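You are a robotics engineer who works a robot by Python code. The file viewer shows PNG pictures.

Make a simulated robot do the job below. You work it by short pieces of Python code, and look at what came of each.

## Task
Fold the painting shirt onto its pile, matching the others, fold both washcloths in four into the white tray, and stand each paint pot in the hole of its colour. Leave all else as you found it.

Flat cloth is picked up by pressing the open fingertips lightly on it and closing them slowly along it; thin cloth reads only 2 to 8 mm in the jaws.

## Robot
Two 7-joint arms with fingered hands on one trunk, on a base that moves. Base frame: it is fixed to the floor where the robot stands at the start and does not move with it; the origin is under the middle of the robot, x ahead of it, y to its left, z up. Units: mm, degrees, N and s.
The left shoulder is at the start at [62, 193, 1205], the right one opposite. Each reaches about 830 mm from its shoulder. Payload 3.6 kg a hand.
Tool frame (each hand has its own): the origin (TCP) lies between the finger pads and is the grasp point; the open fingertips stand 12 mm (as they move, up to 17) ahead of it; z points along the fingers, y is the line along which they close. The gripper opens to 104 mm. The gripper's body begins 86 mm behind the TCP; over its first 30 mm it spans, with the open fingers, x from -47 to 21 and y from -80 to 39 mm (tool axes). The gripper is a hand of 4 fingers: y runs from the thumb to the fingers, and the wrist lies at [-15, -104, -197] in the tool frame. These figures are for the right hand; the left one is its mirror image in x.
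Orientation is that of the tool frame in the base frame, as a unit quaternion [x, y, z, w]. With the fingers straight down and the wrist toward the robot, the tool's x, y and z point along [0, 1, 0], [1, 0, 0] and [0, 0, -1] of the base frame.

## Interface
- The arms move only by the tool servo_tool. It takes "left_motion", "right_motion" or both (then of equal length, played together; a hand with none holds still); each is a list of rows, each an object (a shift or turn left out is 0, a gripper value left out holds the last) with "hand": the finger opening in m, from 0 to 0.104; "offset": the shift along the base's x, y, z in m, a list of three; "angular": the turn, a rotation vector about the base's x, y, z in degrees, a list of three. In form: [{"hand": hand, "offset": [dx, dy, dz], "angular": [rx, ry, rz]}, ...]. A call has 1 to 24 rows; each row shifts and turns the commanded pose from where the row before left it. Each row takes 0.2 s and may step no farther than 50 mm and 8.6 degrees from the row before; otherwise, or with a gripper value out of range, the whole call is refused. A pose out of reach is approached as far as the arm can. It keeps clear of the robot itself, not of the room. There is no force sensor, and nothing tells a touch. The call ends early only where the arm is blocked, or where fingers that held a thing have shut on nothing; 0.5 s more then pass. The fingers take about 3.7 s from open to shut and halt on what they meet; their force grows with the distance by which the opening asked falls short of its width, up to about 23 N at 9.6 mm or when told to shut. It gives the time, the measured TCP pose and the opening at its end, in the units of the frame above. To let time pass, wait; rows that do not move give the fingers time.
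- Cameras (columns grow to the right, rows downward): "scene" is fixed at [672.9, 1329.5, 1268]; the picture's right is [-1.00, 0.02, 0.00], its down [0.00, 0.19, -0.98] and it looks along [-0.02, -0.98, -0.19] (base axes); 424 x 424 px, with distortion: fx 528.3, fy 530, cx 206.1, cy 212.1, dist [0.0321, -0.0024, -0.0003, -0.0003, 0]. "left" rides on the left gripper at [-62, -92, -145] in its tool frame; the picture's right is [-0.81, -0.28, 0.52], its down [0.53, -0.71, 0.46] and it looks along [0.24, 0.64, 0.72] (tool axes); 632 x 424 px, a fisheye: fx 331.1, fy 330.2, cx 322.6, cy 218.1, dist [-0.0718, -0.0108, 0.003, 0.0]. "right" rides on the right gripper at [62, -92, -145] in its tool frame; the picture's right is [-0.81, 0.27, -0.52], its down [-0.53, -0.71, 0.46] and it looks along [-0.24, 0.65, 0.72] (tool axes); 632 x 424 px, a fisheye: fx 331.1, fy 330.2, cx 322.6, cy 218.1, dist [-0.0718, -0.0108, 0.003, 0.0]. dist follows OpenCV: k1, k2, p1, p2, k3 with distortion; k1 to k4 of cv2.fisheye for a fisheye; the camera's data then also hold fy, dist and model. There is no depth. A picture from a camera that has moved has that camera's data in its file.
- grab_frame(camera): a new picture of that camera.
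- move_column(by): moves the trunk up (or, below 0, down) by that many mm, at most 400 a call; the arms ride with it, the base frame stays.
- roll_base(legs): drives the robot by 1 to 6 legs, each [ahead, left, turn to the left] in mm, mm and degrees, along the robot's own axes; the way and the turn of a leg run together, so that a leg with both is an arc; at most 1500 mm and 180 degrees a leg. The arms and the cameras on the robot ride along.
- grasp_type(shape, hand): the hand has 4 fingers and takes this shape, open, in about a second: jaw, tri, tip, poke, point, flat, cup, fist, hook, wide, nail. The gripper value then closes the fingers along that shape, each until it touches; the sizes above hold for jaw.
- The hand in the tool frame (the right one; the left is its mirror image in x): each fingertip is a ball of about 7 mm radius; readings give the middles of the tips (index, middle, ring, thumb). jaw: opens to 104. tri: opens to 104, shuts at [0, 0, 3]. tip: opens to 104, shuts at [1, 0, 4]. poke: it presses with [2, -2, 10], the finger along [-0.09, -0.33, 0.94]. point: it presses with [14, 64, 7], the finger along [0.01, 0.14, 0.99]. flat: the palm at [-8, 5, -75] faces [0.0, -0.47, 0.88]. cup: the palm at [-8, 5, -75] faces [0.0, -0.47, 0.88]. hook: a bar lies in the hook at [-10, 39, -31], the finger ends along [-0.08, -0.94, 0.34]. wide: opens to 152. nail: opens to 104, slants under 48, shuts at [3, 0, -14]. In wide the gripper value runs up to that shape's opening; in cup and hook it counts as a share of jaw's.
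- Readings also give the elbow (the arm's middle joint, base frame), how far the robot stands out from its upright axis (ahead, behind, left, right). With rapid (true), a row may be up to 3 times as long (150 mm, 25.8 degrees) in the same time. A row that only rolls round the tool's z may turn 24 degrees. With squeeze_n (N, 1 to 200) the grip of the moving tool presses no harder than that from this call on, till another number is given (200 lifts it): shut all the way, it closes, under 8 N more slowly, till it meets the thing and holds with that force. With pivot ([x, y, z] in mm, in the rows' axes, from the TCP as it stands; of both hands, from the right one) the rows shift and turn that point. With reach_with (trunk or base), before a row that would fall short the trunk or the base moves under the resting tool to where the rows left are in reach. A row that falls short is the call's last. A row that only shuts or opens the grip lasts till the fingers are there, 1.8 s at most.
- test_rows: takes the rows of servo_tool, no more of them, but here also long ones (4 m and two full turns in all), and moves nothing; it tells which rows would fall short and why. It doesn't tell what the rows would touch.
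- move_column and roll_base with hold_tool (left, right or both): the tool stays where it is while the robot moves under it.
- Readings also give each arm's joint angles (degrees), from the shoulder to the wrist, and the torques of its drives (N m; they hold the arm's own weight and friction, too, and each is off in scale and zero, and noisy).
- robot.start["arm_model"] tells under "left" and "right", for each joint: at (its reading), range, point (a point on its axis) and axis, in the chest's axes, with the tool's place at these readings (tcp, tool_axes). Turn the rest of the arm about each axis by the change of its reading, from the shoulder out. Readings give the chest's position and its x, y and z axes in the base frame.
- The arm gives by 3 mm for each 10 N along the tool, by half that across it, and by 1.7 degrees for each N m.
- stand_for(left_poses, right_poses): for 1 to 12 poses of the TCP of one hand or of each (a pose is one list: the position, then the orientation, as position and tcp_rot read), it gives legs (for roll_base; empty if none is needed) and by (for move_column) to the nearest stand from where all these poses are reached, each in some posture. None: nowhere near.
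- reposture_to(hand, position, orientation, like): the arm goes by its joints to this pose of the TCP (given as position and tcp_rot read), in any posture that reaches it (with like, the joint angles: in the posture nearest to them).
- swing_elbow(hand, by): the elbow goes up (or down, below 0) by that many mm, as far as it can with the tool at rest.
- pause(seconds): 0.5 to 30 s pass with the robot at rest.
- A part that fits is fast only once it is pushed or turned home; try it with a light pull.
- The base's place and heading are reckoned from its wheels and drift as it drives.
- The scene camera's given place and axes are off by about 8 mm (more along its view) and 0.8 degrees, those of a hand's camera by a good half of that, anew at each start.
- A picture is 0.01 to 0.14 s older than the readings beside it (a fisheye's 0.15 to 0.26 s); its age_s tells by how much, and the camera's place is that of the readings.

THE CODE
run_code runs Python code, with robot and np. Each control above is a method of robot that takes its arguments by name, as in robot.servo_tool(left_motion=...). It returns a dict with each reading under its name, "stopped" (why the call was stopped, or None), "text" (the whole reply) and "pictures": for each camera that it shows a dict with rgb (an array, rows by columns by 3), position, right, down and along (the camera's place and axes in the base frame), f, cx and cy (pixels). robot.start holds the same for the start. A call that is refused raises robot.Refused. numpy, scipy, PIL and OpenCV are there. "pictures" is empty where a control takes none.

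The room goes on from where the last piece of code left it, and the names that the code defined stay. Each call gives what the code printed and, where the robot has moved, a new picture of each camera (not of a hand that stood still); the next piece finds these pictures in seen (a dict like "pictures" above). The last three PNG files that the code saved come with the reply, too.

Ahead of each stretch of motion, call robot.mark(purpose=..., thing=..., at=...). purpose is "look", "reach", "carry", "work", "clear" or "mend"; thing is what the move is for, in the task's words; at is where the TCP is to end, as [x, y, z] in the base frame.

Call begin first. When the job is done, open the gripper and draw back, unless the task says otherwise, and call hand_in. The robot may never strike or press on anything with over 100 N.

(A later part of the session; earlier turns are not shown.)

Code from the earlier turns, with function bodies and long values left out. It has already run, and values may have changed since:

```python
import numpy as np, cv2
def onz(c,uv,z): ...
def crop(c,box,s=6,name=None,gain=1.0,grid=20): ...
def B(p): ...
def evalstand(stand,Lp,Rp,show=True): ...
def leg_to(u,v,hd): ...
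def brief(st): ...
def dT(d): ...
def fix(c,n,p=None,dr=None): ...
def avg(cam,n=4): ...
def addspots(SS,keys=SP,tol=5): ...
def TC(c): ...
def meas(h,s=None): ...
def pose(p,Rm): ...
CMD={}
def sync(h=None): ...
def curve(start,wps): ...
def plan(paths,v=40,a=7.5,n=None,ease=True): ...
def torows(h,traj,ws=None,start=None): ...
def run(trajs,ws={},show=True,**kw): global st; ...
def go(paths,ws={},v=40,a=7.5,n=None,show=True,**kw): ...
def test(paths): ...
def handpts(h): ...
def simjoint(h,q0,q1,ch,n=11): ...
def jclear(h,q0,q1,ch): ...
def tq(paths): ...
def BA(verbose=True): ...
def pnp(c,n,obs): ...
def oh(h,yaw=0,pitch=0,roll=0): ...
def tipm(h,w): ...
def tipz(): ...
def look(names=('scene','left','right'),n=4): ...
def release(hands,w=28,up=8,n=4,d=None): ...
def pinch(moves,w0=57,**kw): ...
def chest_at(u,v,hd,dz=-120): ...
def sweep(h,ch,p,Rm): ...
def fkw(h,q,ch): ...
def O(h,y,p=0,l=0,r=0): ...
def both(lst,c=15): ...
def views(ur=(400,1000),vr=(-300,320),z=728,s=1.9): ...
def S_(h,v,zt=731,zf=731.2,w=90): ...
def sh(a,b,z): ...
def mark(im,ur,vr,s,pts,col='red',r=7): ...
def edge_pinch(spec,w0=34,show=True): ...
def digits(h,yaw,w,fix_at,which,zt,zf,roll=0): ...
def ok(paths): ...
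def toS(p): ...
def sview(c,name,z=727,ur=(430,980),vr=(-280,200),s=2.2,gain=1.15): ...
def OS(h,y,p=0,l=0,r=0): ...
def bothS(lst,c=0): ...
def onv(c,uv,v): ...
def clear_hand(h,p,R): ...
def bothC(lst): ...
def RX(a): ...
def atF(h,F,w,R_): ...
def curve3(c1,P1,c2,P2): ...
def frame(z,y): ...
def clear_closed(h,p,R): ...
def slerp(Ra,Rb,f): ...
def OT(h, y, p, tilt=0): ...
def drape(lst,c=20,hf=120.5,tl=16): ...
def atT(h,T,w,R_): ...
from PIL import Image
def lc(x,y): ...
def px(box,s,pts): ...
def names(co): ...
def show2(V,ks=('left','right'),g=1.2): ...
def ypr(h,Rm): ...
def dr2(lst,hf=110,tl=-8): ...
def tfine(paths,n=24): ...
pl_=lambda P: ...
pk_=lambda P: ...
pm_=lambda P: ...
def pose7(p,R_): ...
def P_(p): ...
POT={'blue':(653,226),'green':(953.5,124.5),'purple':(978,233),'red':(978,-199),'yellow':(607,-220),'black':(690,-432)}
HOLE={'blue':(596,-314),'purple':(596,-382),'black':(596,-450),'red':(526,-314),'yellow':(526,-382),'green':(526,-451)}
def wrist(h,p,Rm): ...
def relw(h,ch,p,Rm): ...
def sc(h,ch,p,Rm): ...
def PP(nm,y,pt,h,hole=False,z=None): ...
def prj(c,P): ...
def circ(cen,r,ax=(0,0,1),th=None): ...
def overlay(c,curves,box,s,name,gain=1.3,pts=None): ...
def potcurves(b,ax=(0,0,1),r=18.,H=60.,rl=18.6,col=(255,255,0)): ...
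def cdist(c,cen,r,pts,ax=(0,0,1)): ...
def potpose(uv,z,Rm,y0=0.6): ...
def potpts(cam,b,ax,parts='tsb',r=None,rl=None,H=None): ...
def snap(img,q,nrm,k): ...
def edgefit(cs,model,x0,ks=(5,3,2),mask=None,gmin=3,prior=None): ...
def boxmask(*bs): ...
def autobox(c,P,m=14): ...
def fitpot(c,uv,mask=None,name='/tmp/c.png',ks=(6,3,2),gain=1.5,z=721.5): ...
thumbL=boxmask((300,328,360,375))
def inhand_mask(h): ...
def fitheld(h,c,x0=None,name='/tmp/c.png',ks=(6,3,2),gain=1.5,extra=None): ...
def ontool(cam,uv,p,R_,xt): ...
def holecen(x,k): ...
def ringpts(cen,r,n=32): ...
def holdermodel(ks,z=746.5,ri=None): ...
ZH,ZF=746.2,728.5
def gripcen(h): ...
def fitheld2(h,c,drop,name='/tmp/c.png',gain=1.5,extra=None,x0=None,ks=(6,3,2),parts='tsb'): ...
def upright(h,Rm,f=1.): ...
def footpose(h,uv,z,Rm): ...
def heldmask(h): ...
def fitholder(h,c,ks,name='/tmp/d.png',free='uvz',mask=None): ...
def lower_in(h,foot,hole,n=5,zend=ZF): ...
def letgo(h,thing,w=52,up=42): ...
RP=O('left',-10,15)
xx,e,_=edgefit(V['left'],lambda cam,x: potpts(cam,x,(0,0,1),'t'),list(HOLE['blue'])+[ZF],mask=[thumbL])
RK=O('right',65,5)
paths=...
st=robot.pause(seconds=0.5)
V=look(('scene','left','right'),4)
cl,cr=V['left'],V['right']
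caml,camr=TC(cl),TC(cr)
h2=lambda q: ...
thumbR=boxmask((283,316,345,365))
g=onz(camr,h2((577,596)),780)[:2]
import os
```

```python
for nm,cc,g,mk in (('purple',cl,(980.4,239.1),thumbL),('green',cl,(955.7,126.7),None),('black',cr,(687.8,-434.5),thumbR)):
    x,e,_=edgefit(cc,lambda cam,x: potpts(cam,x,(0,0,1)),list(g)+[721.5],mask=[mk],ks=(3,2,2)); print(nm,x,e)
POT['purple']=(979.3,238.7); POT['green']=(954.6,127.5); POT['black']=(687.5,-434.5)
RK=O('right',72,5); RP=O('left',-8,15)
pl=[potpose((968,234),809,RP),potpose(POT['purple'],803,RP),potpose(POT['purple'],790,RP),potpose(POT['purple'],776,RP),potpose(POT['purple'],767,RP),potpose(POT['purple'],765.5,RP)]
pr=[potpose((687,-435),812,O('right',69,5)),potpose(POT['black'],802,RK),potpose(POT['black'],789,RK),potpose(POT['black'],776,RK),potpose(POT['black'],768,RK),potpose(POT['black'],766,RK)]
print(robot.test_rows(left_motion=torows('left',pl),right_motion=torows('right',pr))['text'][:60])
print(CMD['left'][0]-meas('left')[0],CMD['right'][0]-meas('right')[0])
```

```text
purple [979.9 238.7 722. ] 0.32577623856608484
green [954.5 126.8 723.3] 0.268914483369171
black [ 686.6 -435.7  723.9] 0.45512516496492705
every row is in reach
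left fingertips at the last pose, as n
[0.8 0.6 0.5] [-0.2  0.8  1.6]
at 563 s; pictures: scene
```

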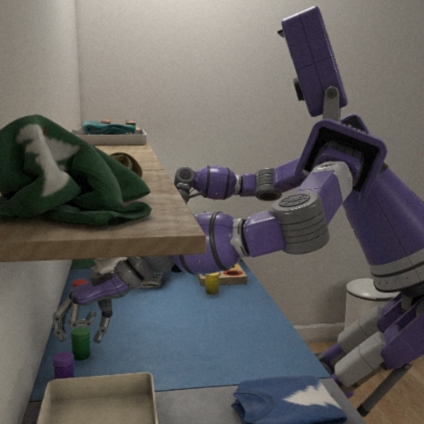

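```python
POT['purple']=(980.2,239.1); POT['black']=(687.0,-434.4)
pl=[potpose((968,234),809,RP),potpose(POT['purple'],803,RP),potpose(POT['purple'],790,RP),potpose(POT['purple'],776,RP),potpose(POT['purple'],768,RP),potpose(POT['purple'],766,RP)]
pr=[potpose((687,-435),812,O('right',69,5)),potpose(POT['black'],802,RK),potpose(POT['black'],789,RK),potpose(POT['black'],777,RK),potpose(POT['black'],769,RK),potpose(POT['black'],767.5,RK)]
robot.mark(purpose='reach',thing='black and purple paint pots',at=[float(a) for a in B(pr[-1][0])])
st=run({'left':pl,'right':pr},{'left':52,'right':52},show=False); st=robot.pause(seconds=0.5); brief(st)
V=look(('scene','left','right'),3)
def side(names=('left','right'),gain=1.5,name='/tmp/c.png'):
    ims=[]
    for k in names:
        b=(250,180,430,380) if k=='left' else (215,180,395,380)
        ims.append(Image.fromarray(np.clip(V[k]['rgb']*gain,0,255).astype(np.uint8)).crop(b).resize((720,800),Image.BICUBIC))
    o=Image.new('RGB',(720*len(ims),800)); [o.paste(im,(720*i,0)) for i,im in enumerate(ims)]; o.save(name)
for h,nm in (('left','purple'),('right','black')):
    p,R_=meas(h); T=np.array(st[h+'_fingertips']); print(h,'mid',p+R_@((T[0]+T[1])/4+T[3]/2),fitpot(V[h],POT[nm],inhand_mask(h),'/tmp/x.png'))
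side(); crop(V['scene'],(30,300,130,390),8,'/tmp/d.png',1.6)
```

```text
t 565.1 stopped None base [210. -69.] -25.1 chest [ 268.  -96. 1133.]
left tcp [978.6 237.7 768.9] w 51.5 q [ 56.  68. -35.  70.  33. -34.  52.] elb [ 555.  295. 1011.] tq [9.47, 14.23, 6.59, 1.61]
     tips [[-8.4, 33.6, 3.8], [9.4, 32.1, 4.8], [25.6, -6.8, -55.6], [-0.1, -33.8, 4.0]]
right tcp [ 687.  -436.8  768.8] w 52.1 q [ 88.  26. -50.  52.  94. -84. -84.] elb [ 384. -489.  979.] tq [15.3, 1.66, 5.23, 2.65]
     tips [[8.4, 32.9, 3.7], [-8.8, 33.2, 4.4], [-25.3, -7.7, -55.6], [0.7, -33.7, 2.7]]
left mid [979.1 238.6 764.8] (array([980.7, 238.9]), 0.45652644704667666)
right mid [ 686.5 -435.9  765.4] (array([ 688.1, -434.2]), 0.4654498583127411)
at 565 s; pictures: scene, right, left, x.png, c.png, d.png
```

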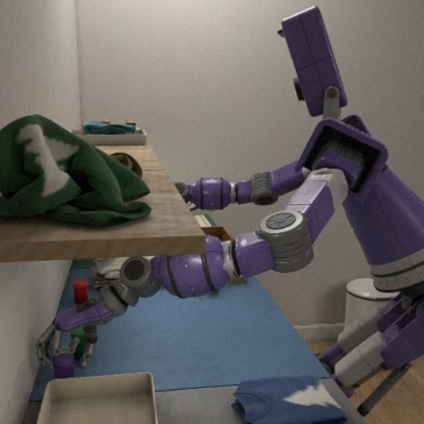

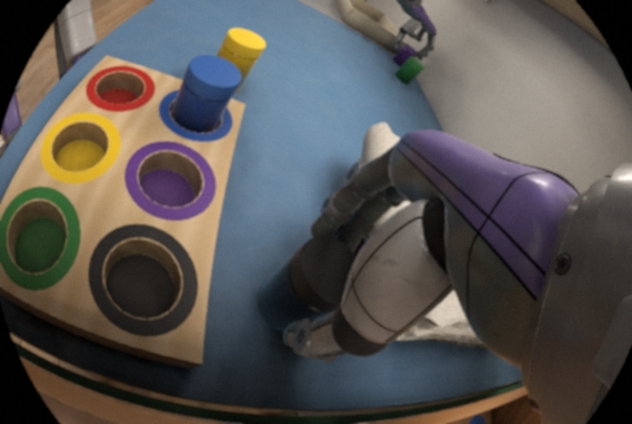

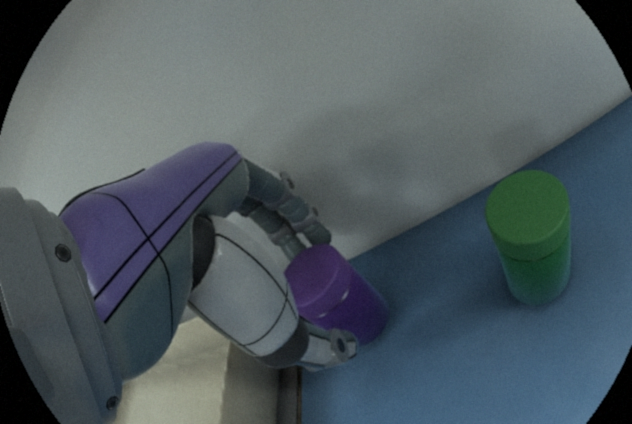

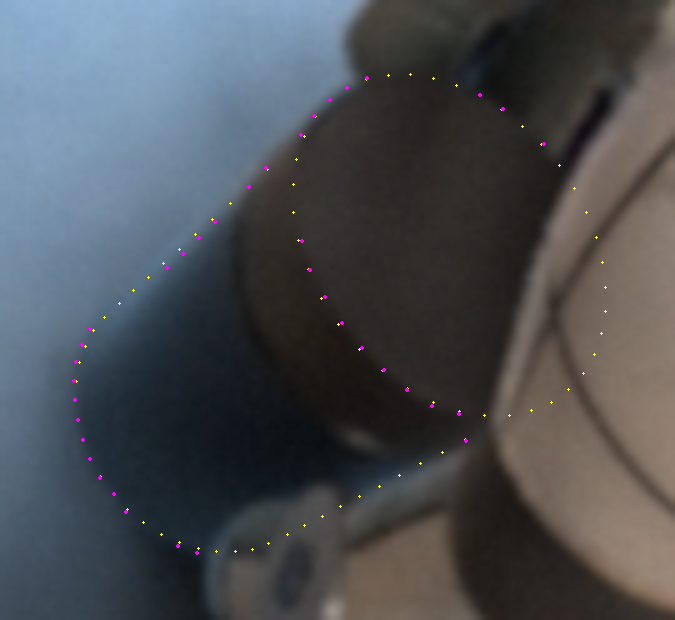

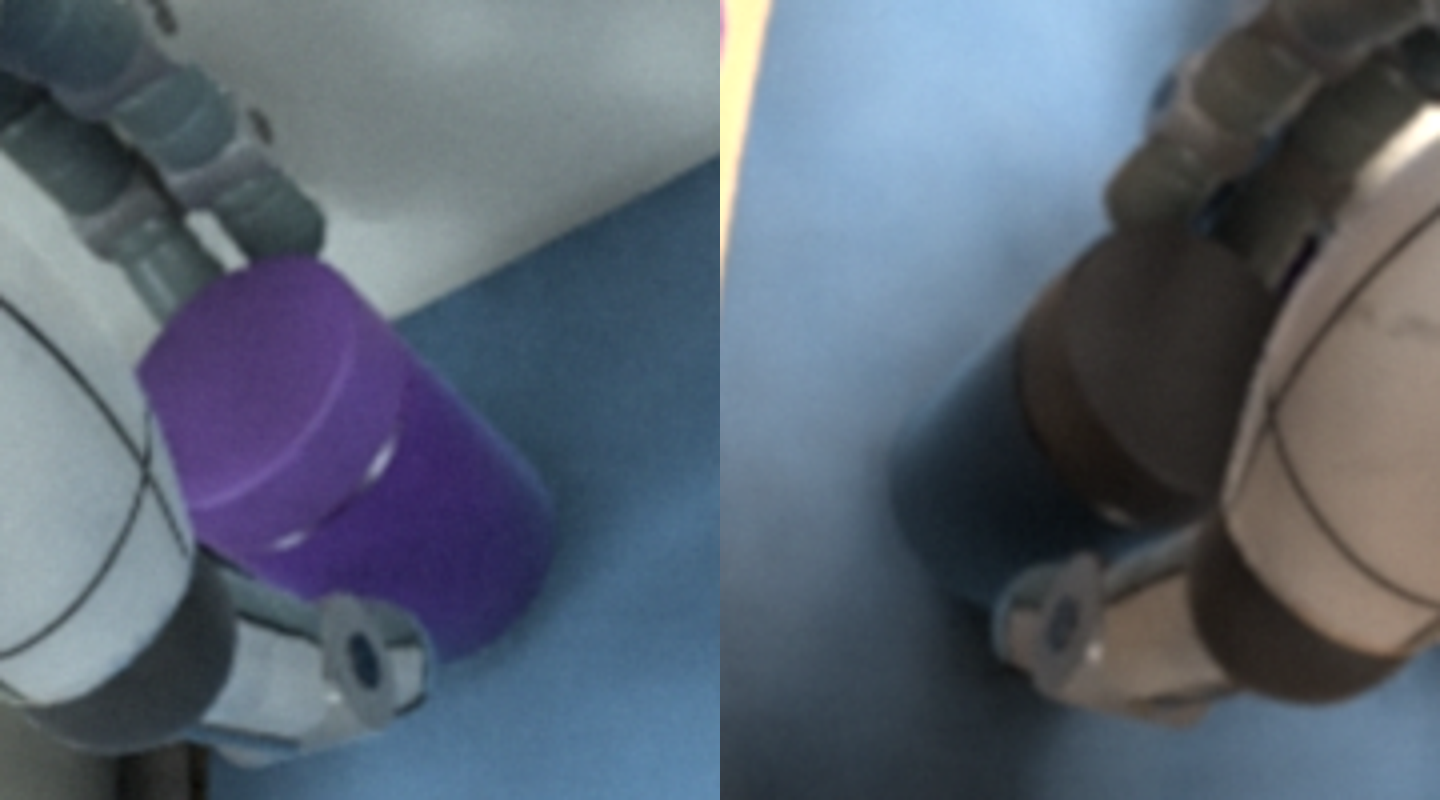

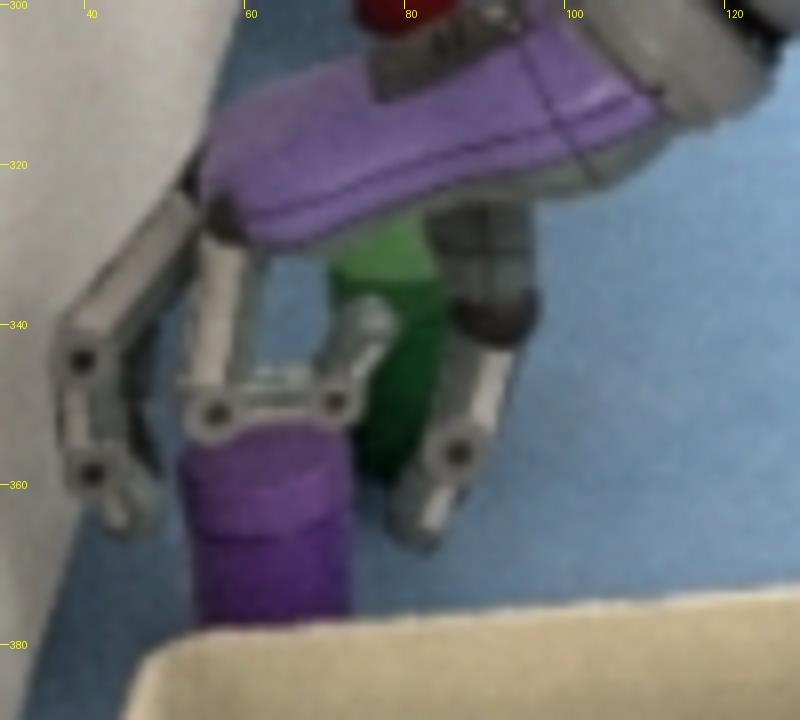

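```python
st=run({'left':[CMD['left']],'right':[CMD['right']]},{'left':0,'right':0},show=False,squeeze_n=8)
st=robot.pause(seconds=0.5); brief(st)
V=look(('scene','left','right'),4); DROP={}
for h,nm in (('left','purple'),('right','black')):
    p,R_=meas(h); g=p+R_@gripcen(h); DROP[h]=g[2]-722; fitheld2(h,V[h],DROP[h],f'/tmp/{h}.png',gain=2)
crop(V['scene'],(30,300,130,390),8,'/tmp/d.png',1.6); print(DROP)
```

```text
t 567.3 stopped None base [210. -69.] -25.1 chest [ 268.  -96. 1133.]
left tcp [978.6 237.8 769. ] w 34.6 q [ 56.  68. -35.  70.  33. -34.  52.] elb [ 555.  295. 1011.] tq [9.32, 13.73, 6.56, 1.65]
     tips [[-8.9, 23.4, 4.6], [9.1, 22.5, 4.4], [25.6, -6.7, -64.0], [-0.5, -26.7, 3.0]]
right tcp [ 687.  -436.8  768.9] w 32.9 q [ 88.  26. -50.  52.  94. -84. -84.] elb [ 384. -489.  979.] tq [15.6, 1.64, 5.5, 2.61]
     tips [[9.1, 23.8, 3.6], [-9.0, 22.9, 3.7], [-24.8, -5.6, -64.2], [0.1, -24.4, 2.9]]
left foot [979.9 238.9 721.9] tilt deg [-2.1 -0.8] grip centre [978.5 238.2 765.1] res 0.19
right foot [ 687.2 -436.2  722.1] tilt deg [0.1 0.7] grip centre [ 686.8 -435.4  765.7] res 0.29
{'left': np.float64(43.07956434292305), 'right': np.float64(43.652552856359534)}
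at 567 s; pictures: scene, right, left, left.png, right.png, d.png
```

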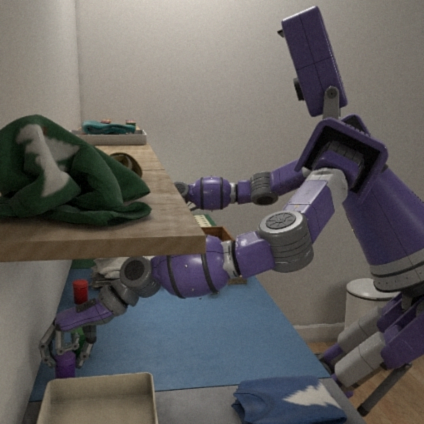

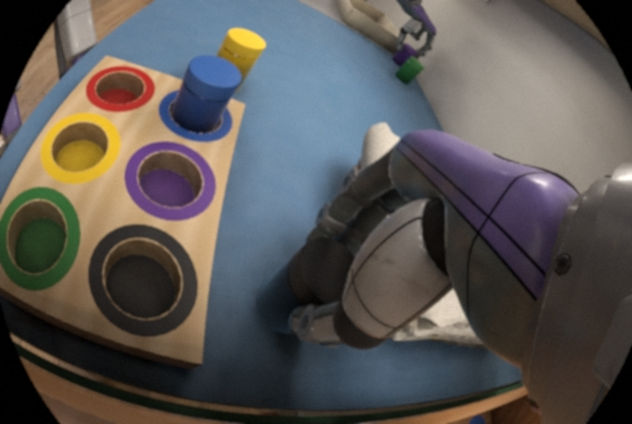

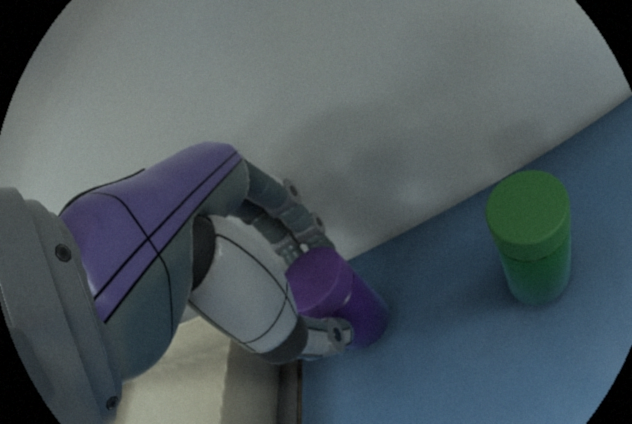

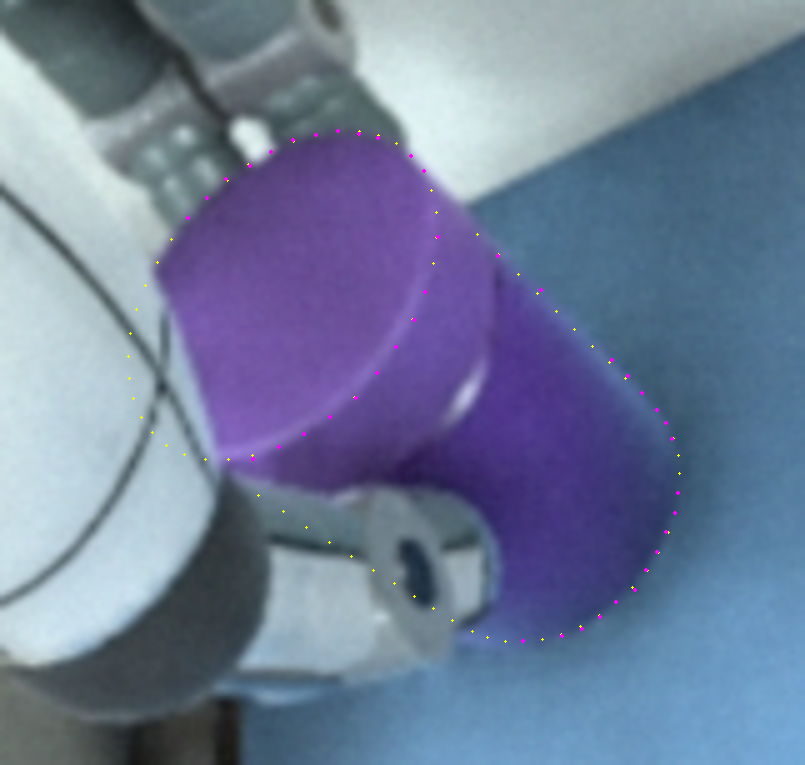

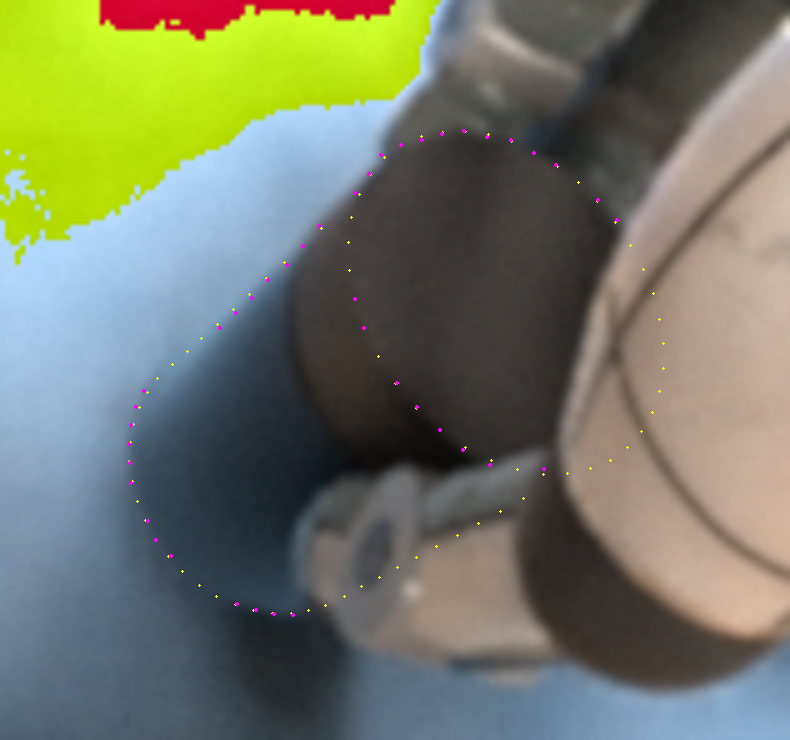

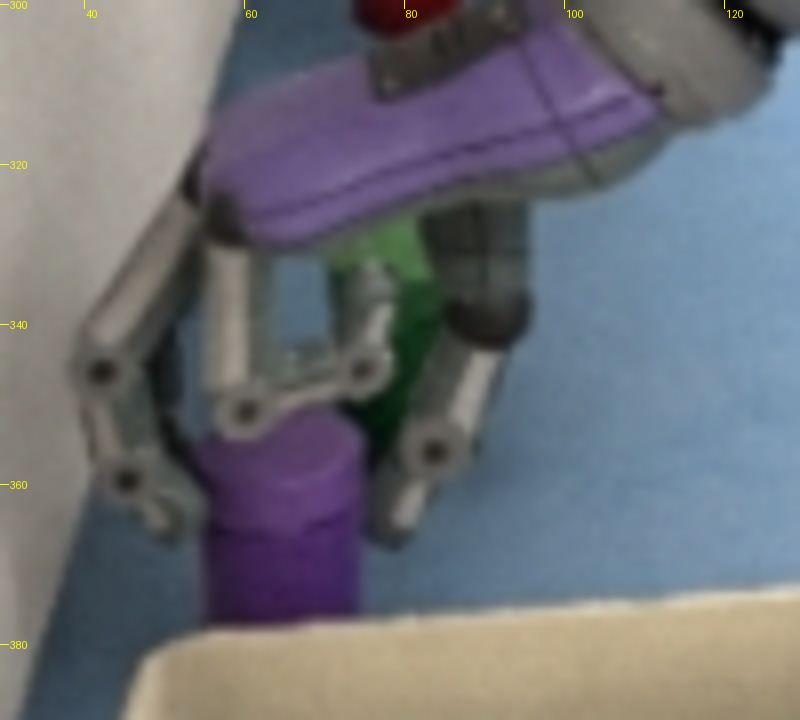

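```python
RIk=O('right',52,5); HR={'black':(594.0,-450.8)}
pL,pR=CMD['left'][0],CMD['right'][0]
paths={'left':[(pL+np.array([-4,0,25.]),RP),(np.array([930,215,835.]),O('left',-2,15)),(np.array([810,40,852.]),O('left',18,15)),(np.array([725,-120,852.]),O('left',33,15))],
       'right':[(pR+np.array([0,0,25.]),RK),(pR+np.array([-25,-4,48.]),O('right',66,5)),footpose('right',(610,-448),ZH+22,RIk),footpose('right',HR['black'],ZH+10,RIk)]}
ok(paths); tr=plan(paths); print(np.c_[[t[0] for t in tr['left']],[t[0] for t in tr['right']]])
robot.mark(purpose='carry',thing='black and purple paint pots',at=[float(a) for a in B(footpose('right',HR['black'],ZF,RIk)[0])])
st=go(paths,{},show=False); st=robot.pause(seconds=0.5); brief(st)
V=look(('scene','left','right'),4)
xl=fitheld2('left',V['left'],DROP['left'],'/tmp/left.png',gain=1.5)
xr=fitheld2('right',V['right'],DROP['right'],'/tmp/right.png',gain=1.5)
Hr,_=fitholder('right',V['right'],['red','yellow','green','purple','black'],'/tmp/d.png',free='uv'); print(Hr)
print(fitholder('right',V['right'],['green','purple','black'],'/tmp/x.png')[0]['black']); os.remove('/tmp/x.png')
```

```text
[[ 975.9  238.9  790.   686.7 -435.3  792.5]
 [ 956.   231.   819.3  677.  -436.8  811.8]
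 [ 927.5  213.1  835.6  660.5 -439.5  818.9]
 [ 904.8  190.8  841.   649.2 -441.3  818.7]
 [ 883.1  162.4  845.3  638.5 -443.   818.3]
 [ 862.1  129.9  848.5  628.7 -444.5  817.6]
 [ 841.9   95.4  850.7  620.1 -445.9  816.7]
 [ 822.4   61.2  851.8  613.1 -447.   815.7]
 [ 803.4   29.   852.   608.  -447.9  814.6]
 [ 785.1   -3.   852.   603.5 -448.7  812.9]
 [ 767.3  -35.4  852.   599.5 -449.4  810.6]
 [ 750.2  -68.2  852.   596.3 -449.9  807.9]
 [ 733.8 -101.5  852.   594.2 -450.3  804.8]
 [ 725.  -120.   852.   593.6 -450.4  803. ]]
t 571.1 stopped None base [210. -69.] -25.1 chest [ 268.  -96. 1132.]
left tcp [ 724.6 -121.3  851.5] w 34.6 q [ 58.  57. -42. 136.  19. -72.  56.] elb [563. 255. 964.] tq [8.23, 6.78, 6.03, 3.44]
     tips [[-8.9, 23.4, 4.6], [9.1, 22.5, 4.4], [25.8, -5.7, -65.0], [-0.5, -26.7, 3.0]]
right tcp [ 593.9 -452.3  801.4] w 32.9 q [ 72.  52. -45.  94.  94. -67. -53.] elb [ 242. -552.  978.] tq [11.58, 4.95, 7.69, 2.23]
     tips [[8.5, 22.6, 4.2], [-9.0, 22.9, 3.7], [-24.8, -5.3, -65.2], [0.1, -24.4, 2.9]]
left foot [ 726.1 -119.8  803.9] tilt deg [-2.  -0.6] grip centre [ 724.3 -120.6  847.6] res 0.22
right foot [ 593.9 -450.9  754.6] tilt deg [-0.1 -0.5] grip centre [ 593.8 -451.4  798. ] res 0.33
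holder [ 559.1 -382.4  746.2    0. ] res 0.17
{'blue': array([ 594.1, -314.4]), 'purple': array([ 594.1, -382.4]), 'black': array([ 594.1, -450.4]), 'red': array([ 524.1, -314.4]), 'yellow': array([ 524.1, -382.4]), 'green': array([ 524.1, -450.4])}
holder [ 558.5 -383.1  747.5    0.2] res 0.15
[ 593.8 -451. ]
at 571 s; pictures: scene, right, left, left.png, right.png, d.png
```

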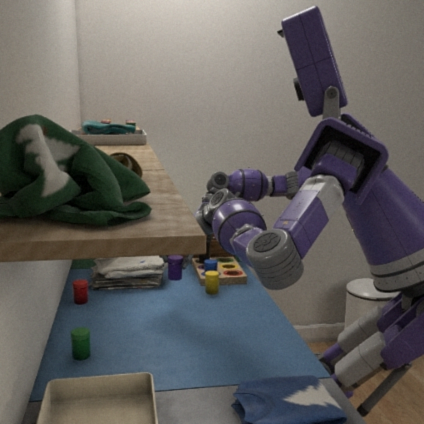

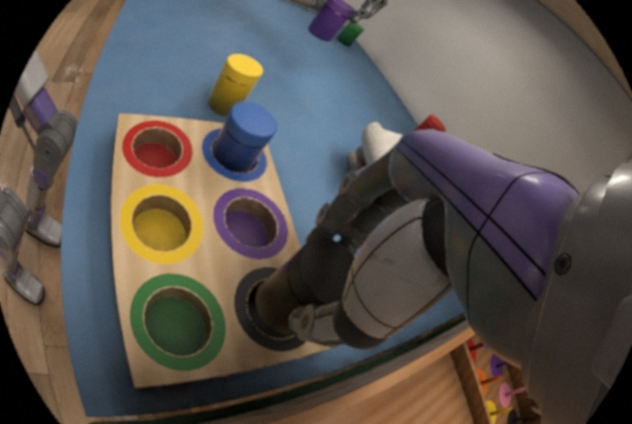

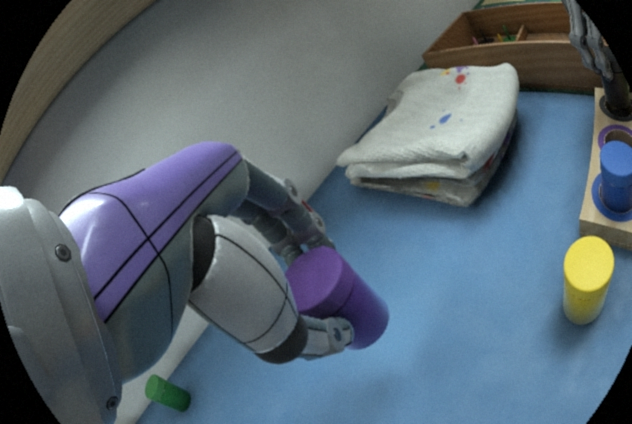

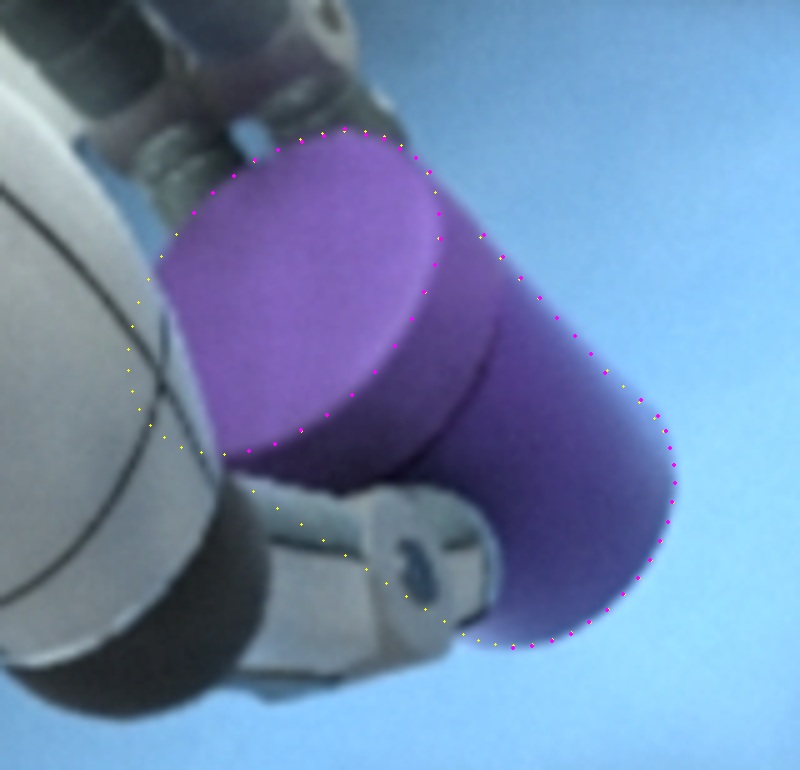

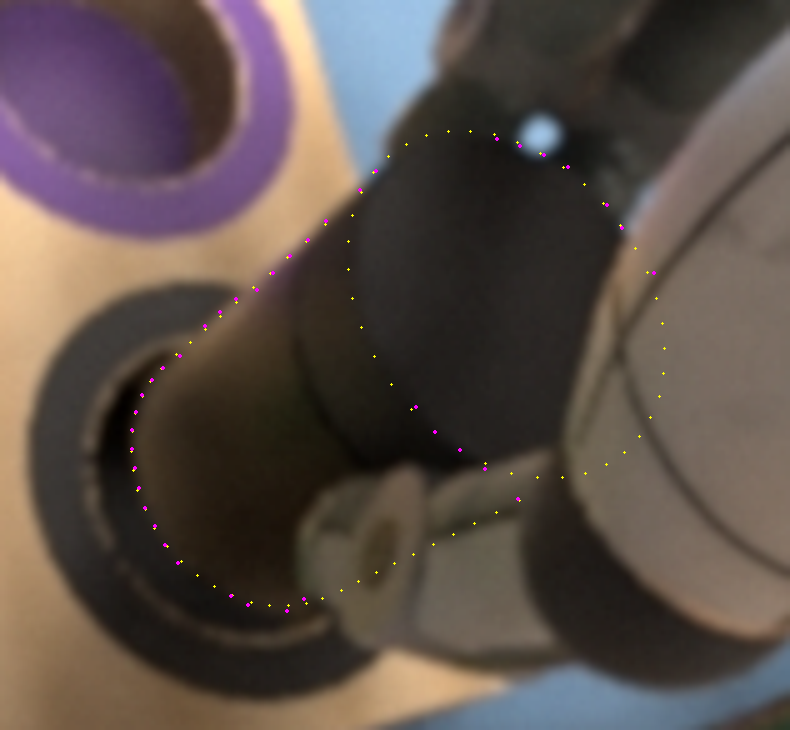

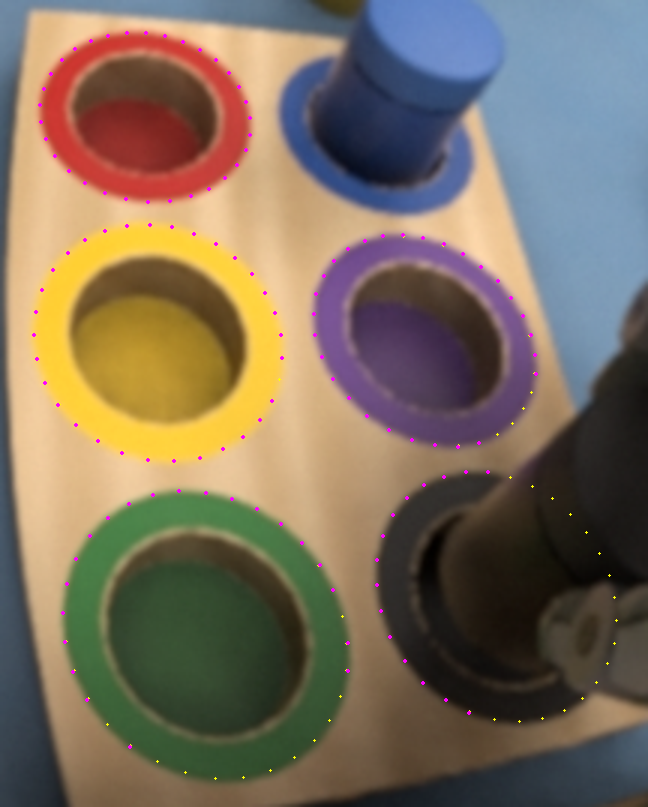

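```python
tr=lower_in('right',xr,(594.0,-450.6),zend=ZF+.5)
robot.mark(purpose='carry',thing='black paint pot',at=[float(a) for a in B(tr[-1][0])])
st=run({'right':tr},{},show=False); st=robot.pause(seconds=0.5); brief(st)
V=look(('right',),3); side(('right',),1.6)
RIp=upright('left',O('left',45,15),.8)
paths={'left':[(np.array([665,-270,850.]),O('left',41,14)),footpose('left',(606,-376),ZH+48,RIp),footpose('left',HOLE['purple'],ZH+30,RIp),footpose('left',HOLE['purple'],ZH+10,RIp)]}
print(tfine(paths)); print(np.array([t[0] for t in plan(paths)['left']]))
```

```text
t 573.0 stopped None base [210. -69.] -25.1 chest [ 268.  -96. 1132.]
left tcp [ 724.7 -121.2  851.5] w 33.6 q [ 58.  57. -42. 136.  19. -72.  56.] elb [563. 255. 964.] tq [8.72, 6.1, 5.91, 3.47]
     tips [[-8.9, 23.4, 4.6], [9.1, 22.5, 4.4], [25.8, -5.7, -65.0], [-0.5, -26.7, 3.0]]
right tcp [ 594.3 -451.7  775.7] w 33.8 q [ 70.  50. -45.  92.  94. -66. -56.] elb [ 242. -547.  968.] tq [11.26, 5.63, 7.51, 2.35]
     tips [[8.7, 24.5, 3.7], [-9.0, 22.9, 3.7], [-25.2, -4.1, -66.1], [0.9, -25.3, 3.0]]
['every row is in reach']
[[ 718.8 -138.8  852. ]
 [ 706.6 -172.6  851.7]
 [ 693.4 -206.   851.3]
 [ 679.3 -238.8  850.7]
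 [ 664.5 -271.1  850. ]
 [ 648.3 -306.9  849. ]
 [ 630.7 -343.2  847.2]
 [ 612.5 -370.4  843.7]
 [ 594.1 -381.4  823.5]
 [ 594.1 -381.4  803.8]]
at 573 s; pictures: scene, right, c.png
```

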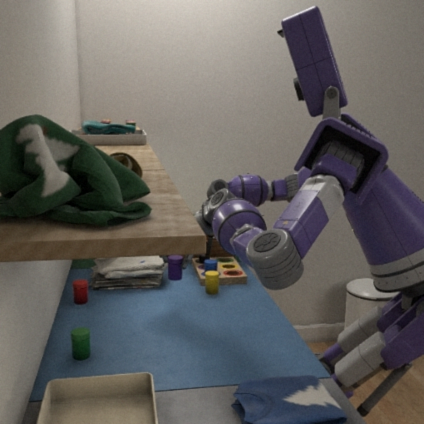

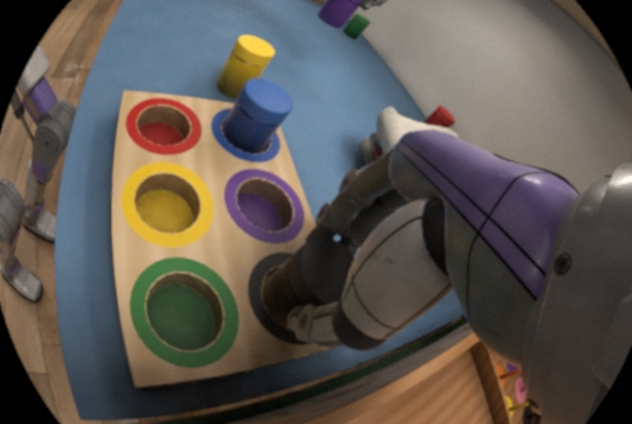

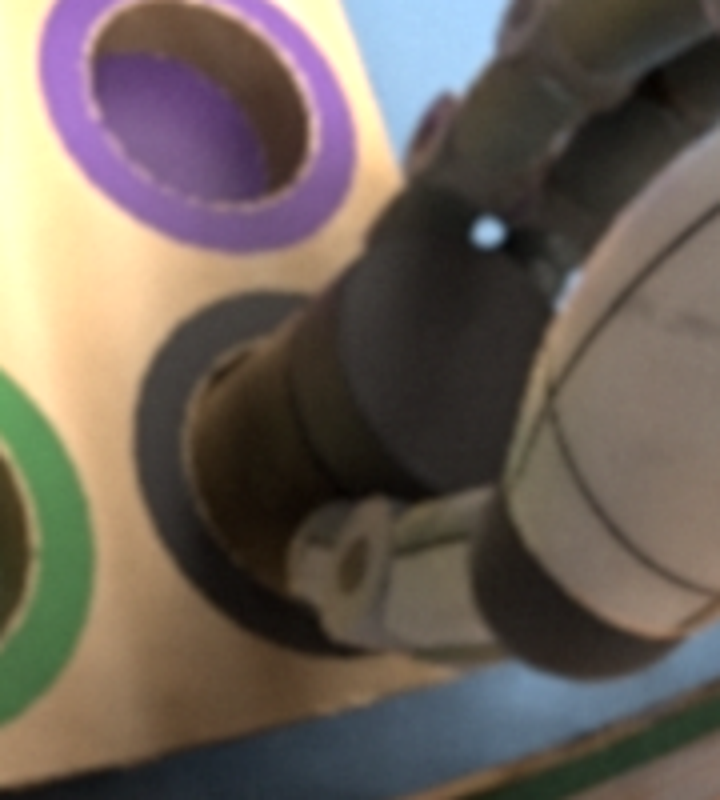

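```python
st=letgo('right','black paint pot',up=44); print(st['stopped'],st['right_width'])
paths['right']=[(np.array([580,-505,868.]),O('right',44,6)),(np.array([535,-630,900.]),O('right',30,8))]
ok(paths)
robot.mark(purpose='carry',thing='purple paint pot',at=[float(a) for a in B(footpose('left',HOLE['purple'],ZF,RIp)[0])])
st=go(paths,{},show=False); st=robot.pause(seconds=0.5); brief(st)
V=look(('scene','left','right'),4)
xl=fitheld2('left',V['left'],DROP['left'],'/tmp/left.png',gain=1.5)
Hl,_=fitholder('left',V['left'],['red','yellow','green','purple'],'/tmp/d.png',free='uv'); print(Hl)
print(fitholder('left',V['left'],['yellow','purple'],'/tmp/x.png')[0]['purple']); os.remove('/tmp/x.png'); show2(V,('right',),1.2)
```

```text
None 51.7
Traceback (most recent call last):
  File "code280", line 3, in <module>
    ok(paths)
    ~~^^^^^^^
  File "code74", line 11, in ok
    r=tq(paths)
  File "code23", line 6, in tq
    o=robot.test_rows(**kw); return [l[:150] for l in o['text'].split('\n') if 'fingertips' not in l]
Refused: give rows for one hand, or as many for the one as for the other
at 575 s; pictures: scene, right
```

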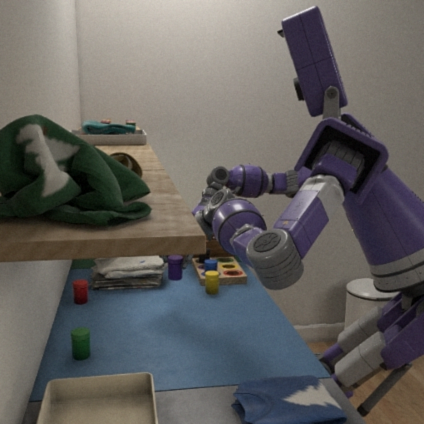

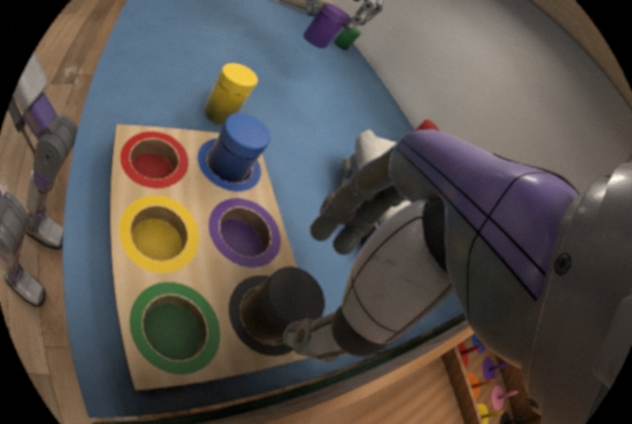

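```python
def ok2(paths):
    r=tfine(paths,n=24)
    if r!=['every row is in reach']: raise RuntimeError(str(r))
def handgap(tr):
    out=[]
    for i in range(len(tr['left'])):
        A=tr['left'][i][0]+np.vstack([handpts('left'),[15,-104,-197]])@tr['left'][i][1].T; Bp=tr['right'][i][0]+np.vstack([handpts('right'),[-15,-104,-197]])@tr['right'][i][1].T
        out.append(round(np.min(np.linalg.norm(A[:,None]-Bp[None],axis=-1))))
    return out
ok2(paths); g=handgap(plan(paths)); print(g); assert min(g)>55
robot.mark(purpose='carry',thing='purple paint pot',at=[float(a) for a in B(footpose('left',HOLE['purple'],ZF,RIp)[0])])
st=go(paths,{},show=False); st=robot.pause(seconds=0.5); brief(st)
V=look(('scene','left','right'),4)
xl=fitheld2('left',V['left'],DROP['left'],'/tmp/left.png',gain=1.5)
Hl,_=fitholder('left',V['left'],['red','yellow','green','purple'],'/tmp/d.png',free='uv'); print(Hl)
print(fitholder('left',V['left'],['yellow','purple'],'/tmp/x.png')[0]['purple']); os.remove('/tmp/x.png'); show2(V,('right',),1.2)
```

```text
Traceback (most recent call last):
  File "code281", line 10, in <module>
    ok2(paths); g=handgap(plan(paths)); print(g); assert min(g)>55
    ~~~^^^^^^^
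  File "code281", line 2, in ok2
    r=tfine(paths,n=24)
  File "code227", line 2, in tfine
    tr=plan(paths,n=n)
IndexError: index 3 is out of bounds for axis 0 with size 3
at 575 s; pictures: none, as the robot has not moved
```

```python
paths['right']=[(np.array([572,-535,878.]),O('right',41,6)),(np.array([542,-613,897.]),O('right',32,8)),(np.array([537,-626,899.]),O('right',30.5,8)),(np.array([535,-630,900.]),O('right',30,8))]
ok2(paths); tr=plan(paths); g=handgap(tr); print(g); print(np.array([t[0] for t in tr['right']])); assert min(g)>55
robot.mark(purpose='carry',thing='purple paint pot',at=[float(a) for a in B(footpose('left',HOLE['purple'],ZF,RIp)[0])])
st=go(paths,{},show=False); st=robot.pause(seconds=0.5); brief(st)
V=look(('scene','left','right'),4)
xl=fitheld2('left',V['left'],DROP['left'],'/tmp/left.png',gain=1.5)
Hl,_=fitholder('left',V['left'],['red','yellow','green','purple'],'/tmp/d.png',free='uv'); print(Hl)
print(fitholder('left',V['left'],['yellow','purple'],'/tmp/x.png')[0]['purple']); os.remove('/tmp/x.png'); show2(V,('right',),1.2)
```

```text
[239, 216, 196, 177, 161, 145, 130, 124, 132, 139]
[[ 592.1 -459.3  830.3]
 [ 588.3 -477.   845.2]
 [ 583.5 -495.7  858.4]
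 [ 577.9 -515.3  869.5]
 [ 571.8 -535.7  878.3]
 [ 564.1 -557.8  885.1]
 [ 554.7 -581.3  890.8]
 [ 545.3 -604.6  895.5]
 [ 537.  -626.1  899. ]
 [ 535.  -630.   900. ]]
t 578.2 stopped None base [210. -69.] -25.1 chest [ 268.  -96. 1132.]
left tcp [ 593.7 -382.5  803.7] w 32.9 q [ 69.   9. -68. 110.  -1. -83.  55.] elb [556.   6. 882.] tq [11.49, -3.24, 4.85, 5.19]
     tips [[-8.9, 23.4, 4.6], [9.1, 22.9, 4.7], [25.8, -5.7, -65.0], [-0.8, -28.1, 3.2]]
right tcp [ 534.9 -631.5  898.3] w 51.7 q [ 72.  69. -31.  82. 108. -71. -55.] elb [ 173. -579. 1043.] tq [9.97, 8.71, 7.86, 1.25]
     tips [[9.2, 32.9, 4.1], [-9.2, 33.0, 3.3], [-24.8, -6.2, -56.6], [0.0, -34.6, 3.0]]
left foot [ 593.2 -382.4  755.9] tilt deg [0.8 1.2] grip centre [ 592.7 -381.5  799.5] res 0.27
holder [ 559.  -381.2  746.2   -0.1] res 0.23
{'blue': array([ 594.1, -313.3]), 'purple': array([ 594. , -381.3]), 'black': array([ 594. , -449.3]), 'red': array([ 524.1, -313.2]), 'yellow': array([ 524. , -381.2]), 'green': array([ 523.9, -449.2])}
holder [ 558.6 -380.6  748.2   -0.1] res 0.09
[ 593.6 -380.6]
at 578 s; pictures: scene, right, left, left.png, d.png, v_right.png
```

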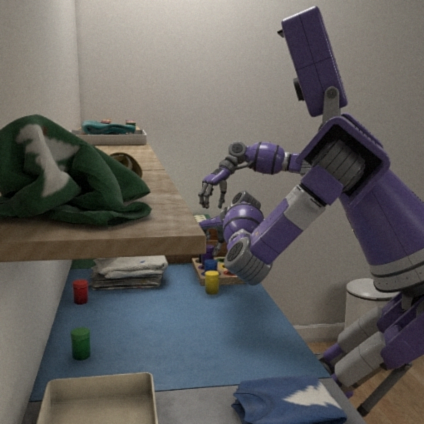

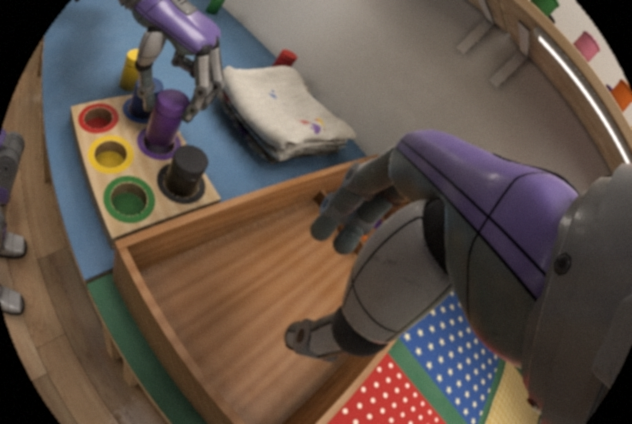

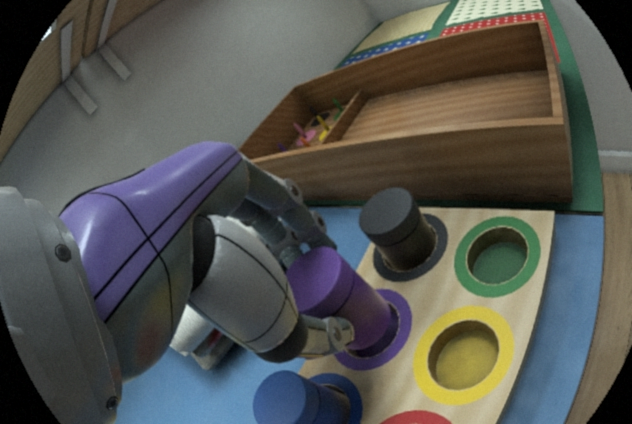

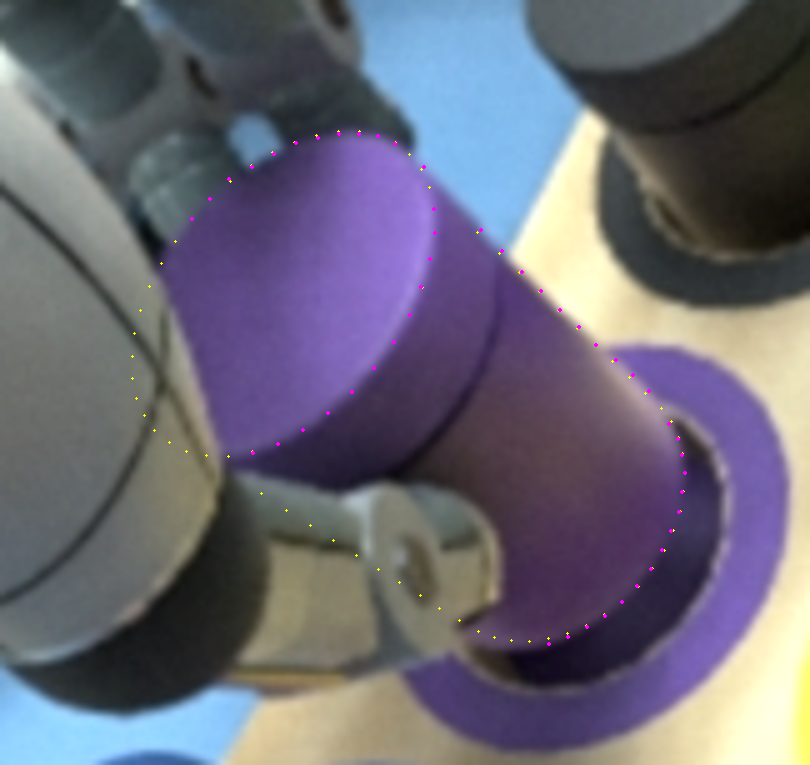

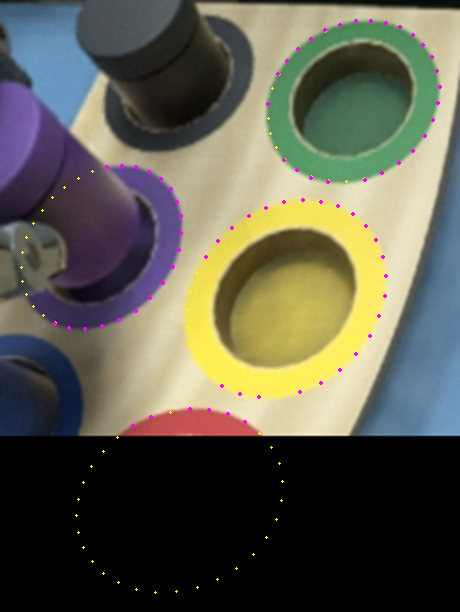

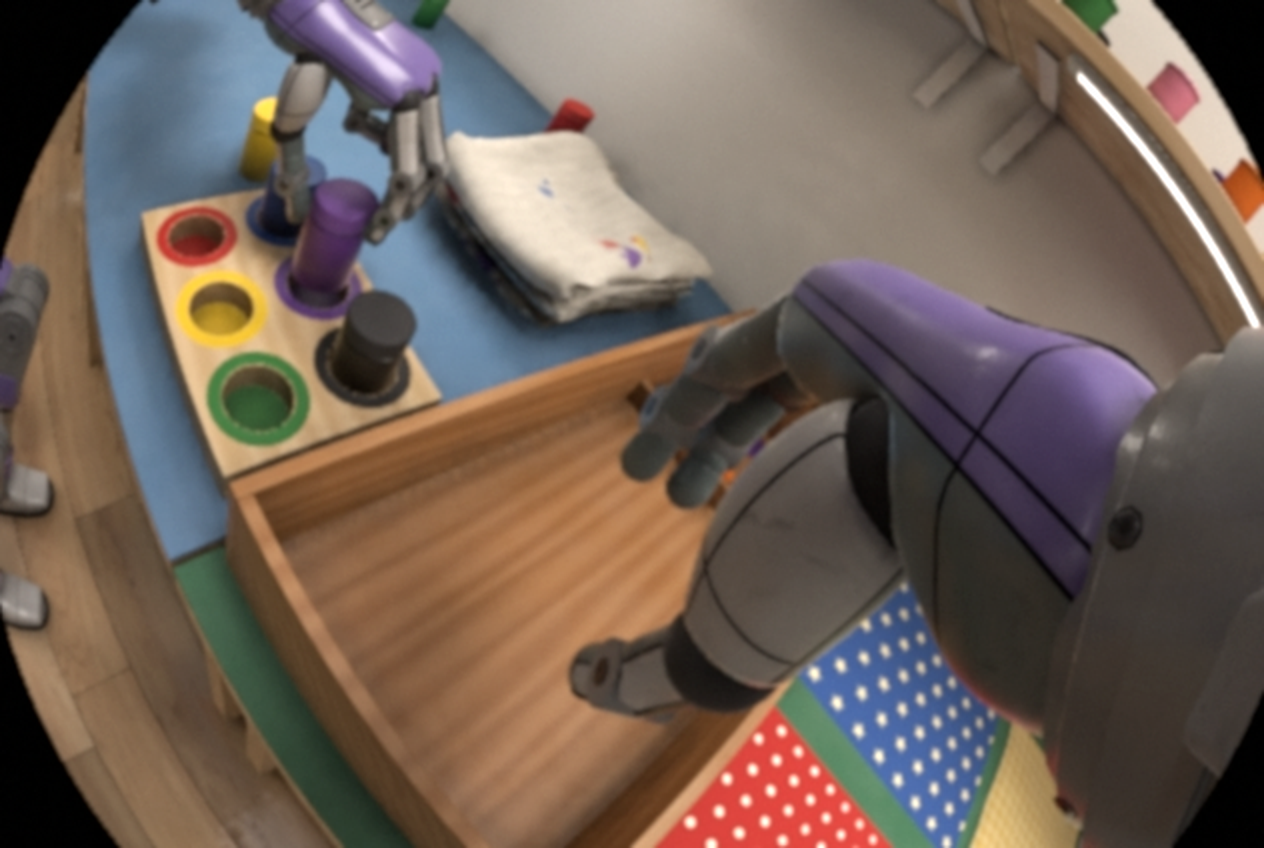

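```python
tr=lower_in('left',xl,(594.0,-381.4),zend=ZF+.3)
robot.mark(purpose='carry',thing='purple paint pot',at=[float(a) for a in B(tr[-1][0])])
st=run({'left':tr},{},show=False); st=robot.pause(seconds=0.5); brief(st)
V=look(('left','right'),3); side(('left',),1.4); crop(V['right'],(60,20,250,230),4,'/tmp/d.png',1.3)
RG=O('left',5,11)
paths={'left':[(np.array([650,-300,852.]),O('left',38,13)),(np.array([790,-60,850.]),O('left',20,12)),(np.array([920,95,826.]),O('left',7,11)),potpose(POT['green'],806,RG)]}
print(tfine(paths)); print(np.array([t[0] for t in plan(paths)['left']]))
```

```text
t 580.1 stopped None base [210. -69.] -25.1 chest [ 268.  -96. 1133.]
left tcp [ 594.7 -381.7  776.5] w 31.7 q [ 68.  10. -70. 107.  -3. -78.  57.] elb [551.  14. 877.] tq [11.36, -3.64, 4.73, 5.36]
     tips [[-8.9, 23.4, 4.6], [9.1, 23.1, 5.0], [25.8, -5.7, -65.0], [-0.8, -28.1, 3.2]]
right tcp [ 535.  -631.5  898.2] w 51.7 q [ 72.  69. -31.  82. 108. -71. -55.] elb [ 173. -579. 1043.] tq [9.88, 8.91, 7.93, 1.19]
     tips [[9.2, 32.9, 4.1], [-9.2, 33.0, 3.3], [-24.8, -6.2, -56.6], [0.0, -34.6, 3.0]]
['every row is in reach']
[[ 604.  -367.9  794.1]
 [ 620.8 -343.9  825. ]
 [ 638.1 -318.2  847. ]
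 [ 656.  -290.6  852. ]
 [ 674.  -260.1  851.9]
 [ 692.3 -227.3  851.8]
 [ 711.  -193.1  851.6]
 [ 730.1 -158.2  851.3]
 [ 749.8 -123.5  850.9]
 [ 770.2  -89.8  850.5]
 [ 791.5  -57.9  850. ]
 [ 814.1  -27.3  848.4]
 [ 838.     2.8  845.2]
 [ 862.8   32.2  840.5]
 [ 888.1   60.7  834.7]
 [ 913.5   88.2  827.9]
 [ 939.1  114.1  817.4]
 [ 953.3  127.6  809.3]]
at 580 s; pictures: scene, left, c.png, d.png
```

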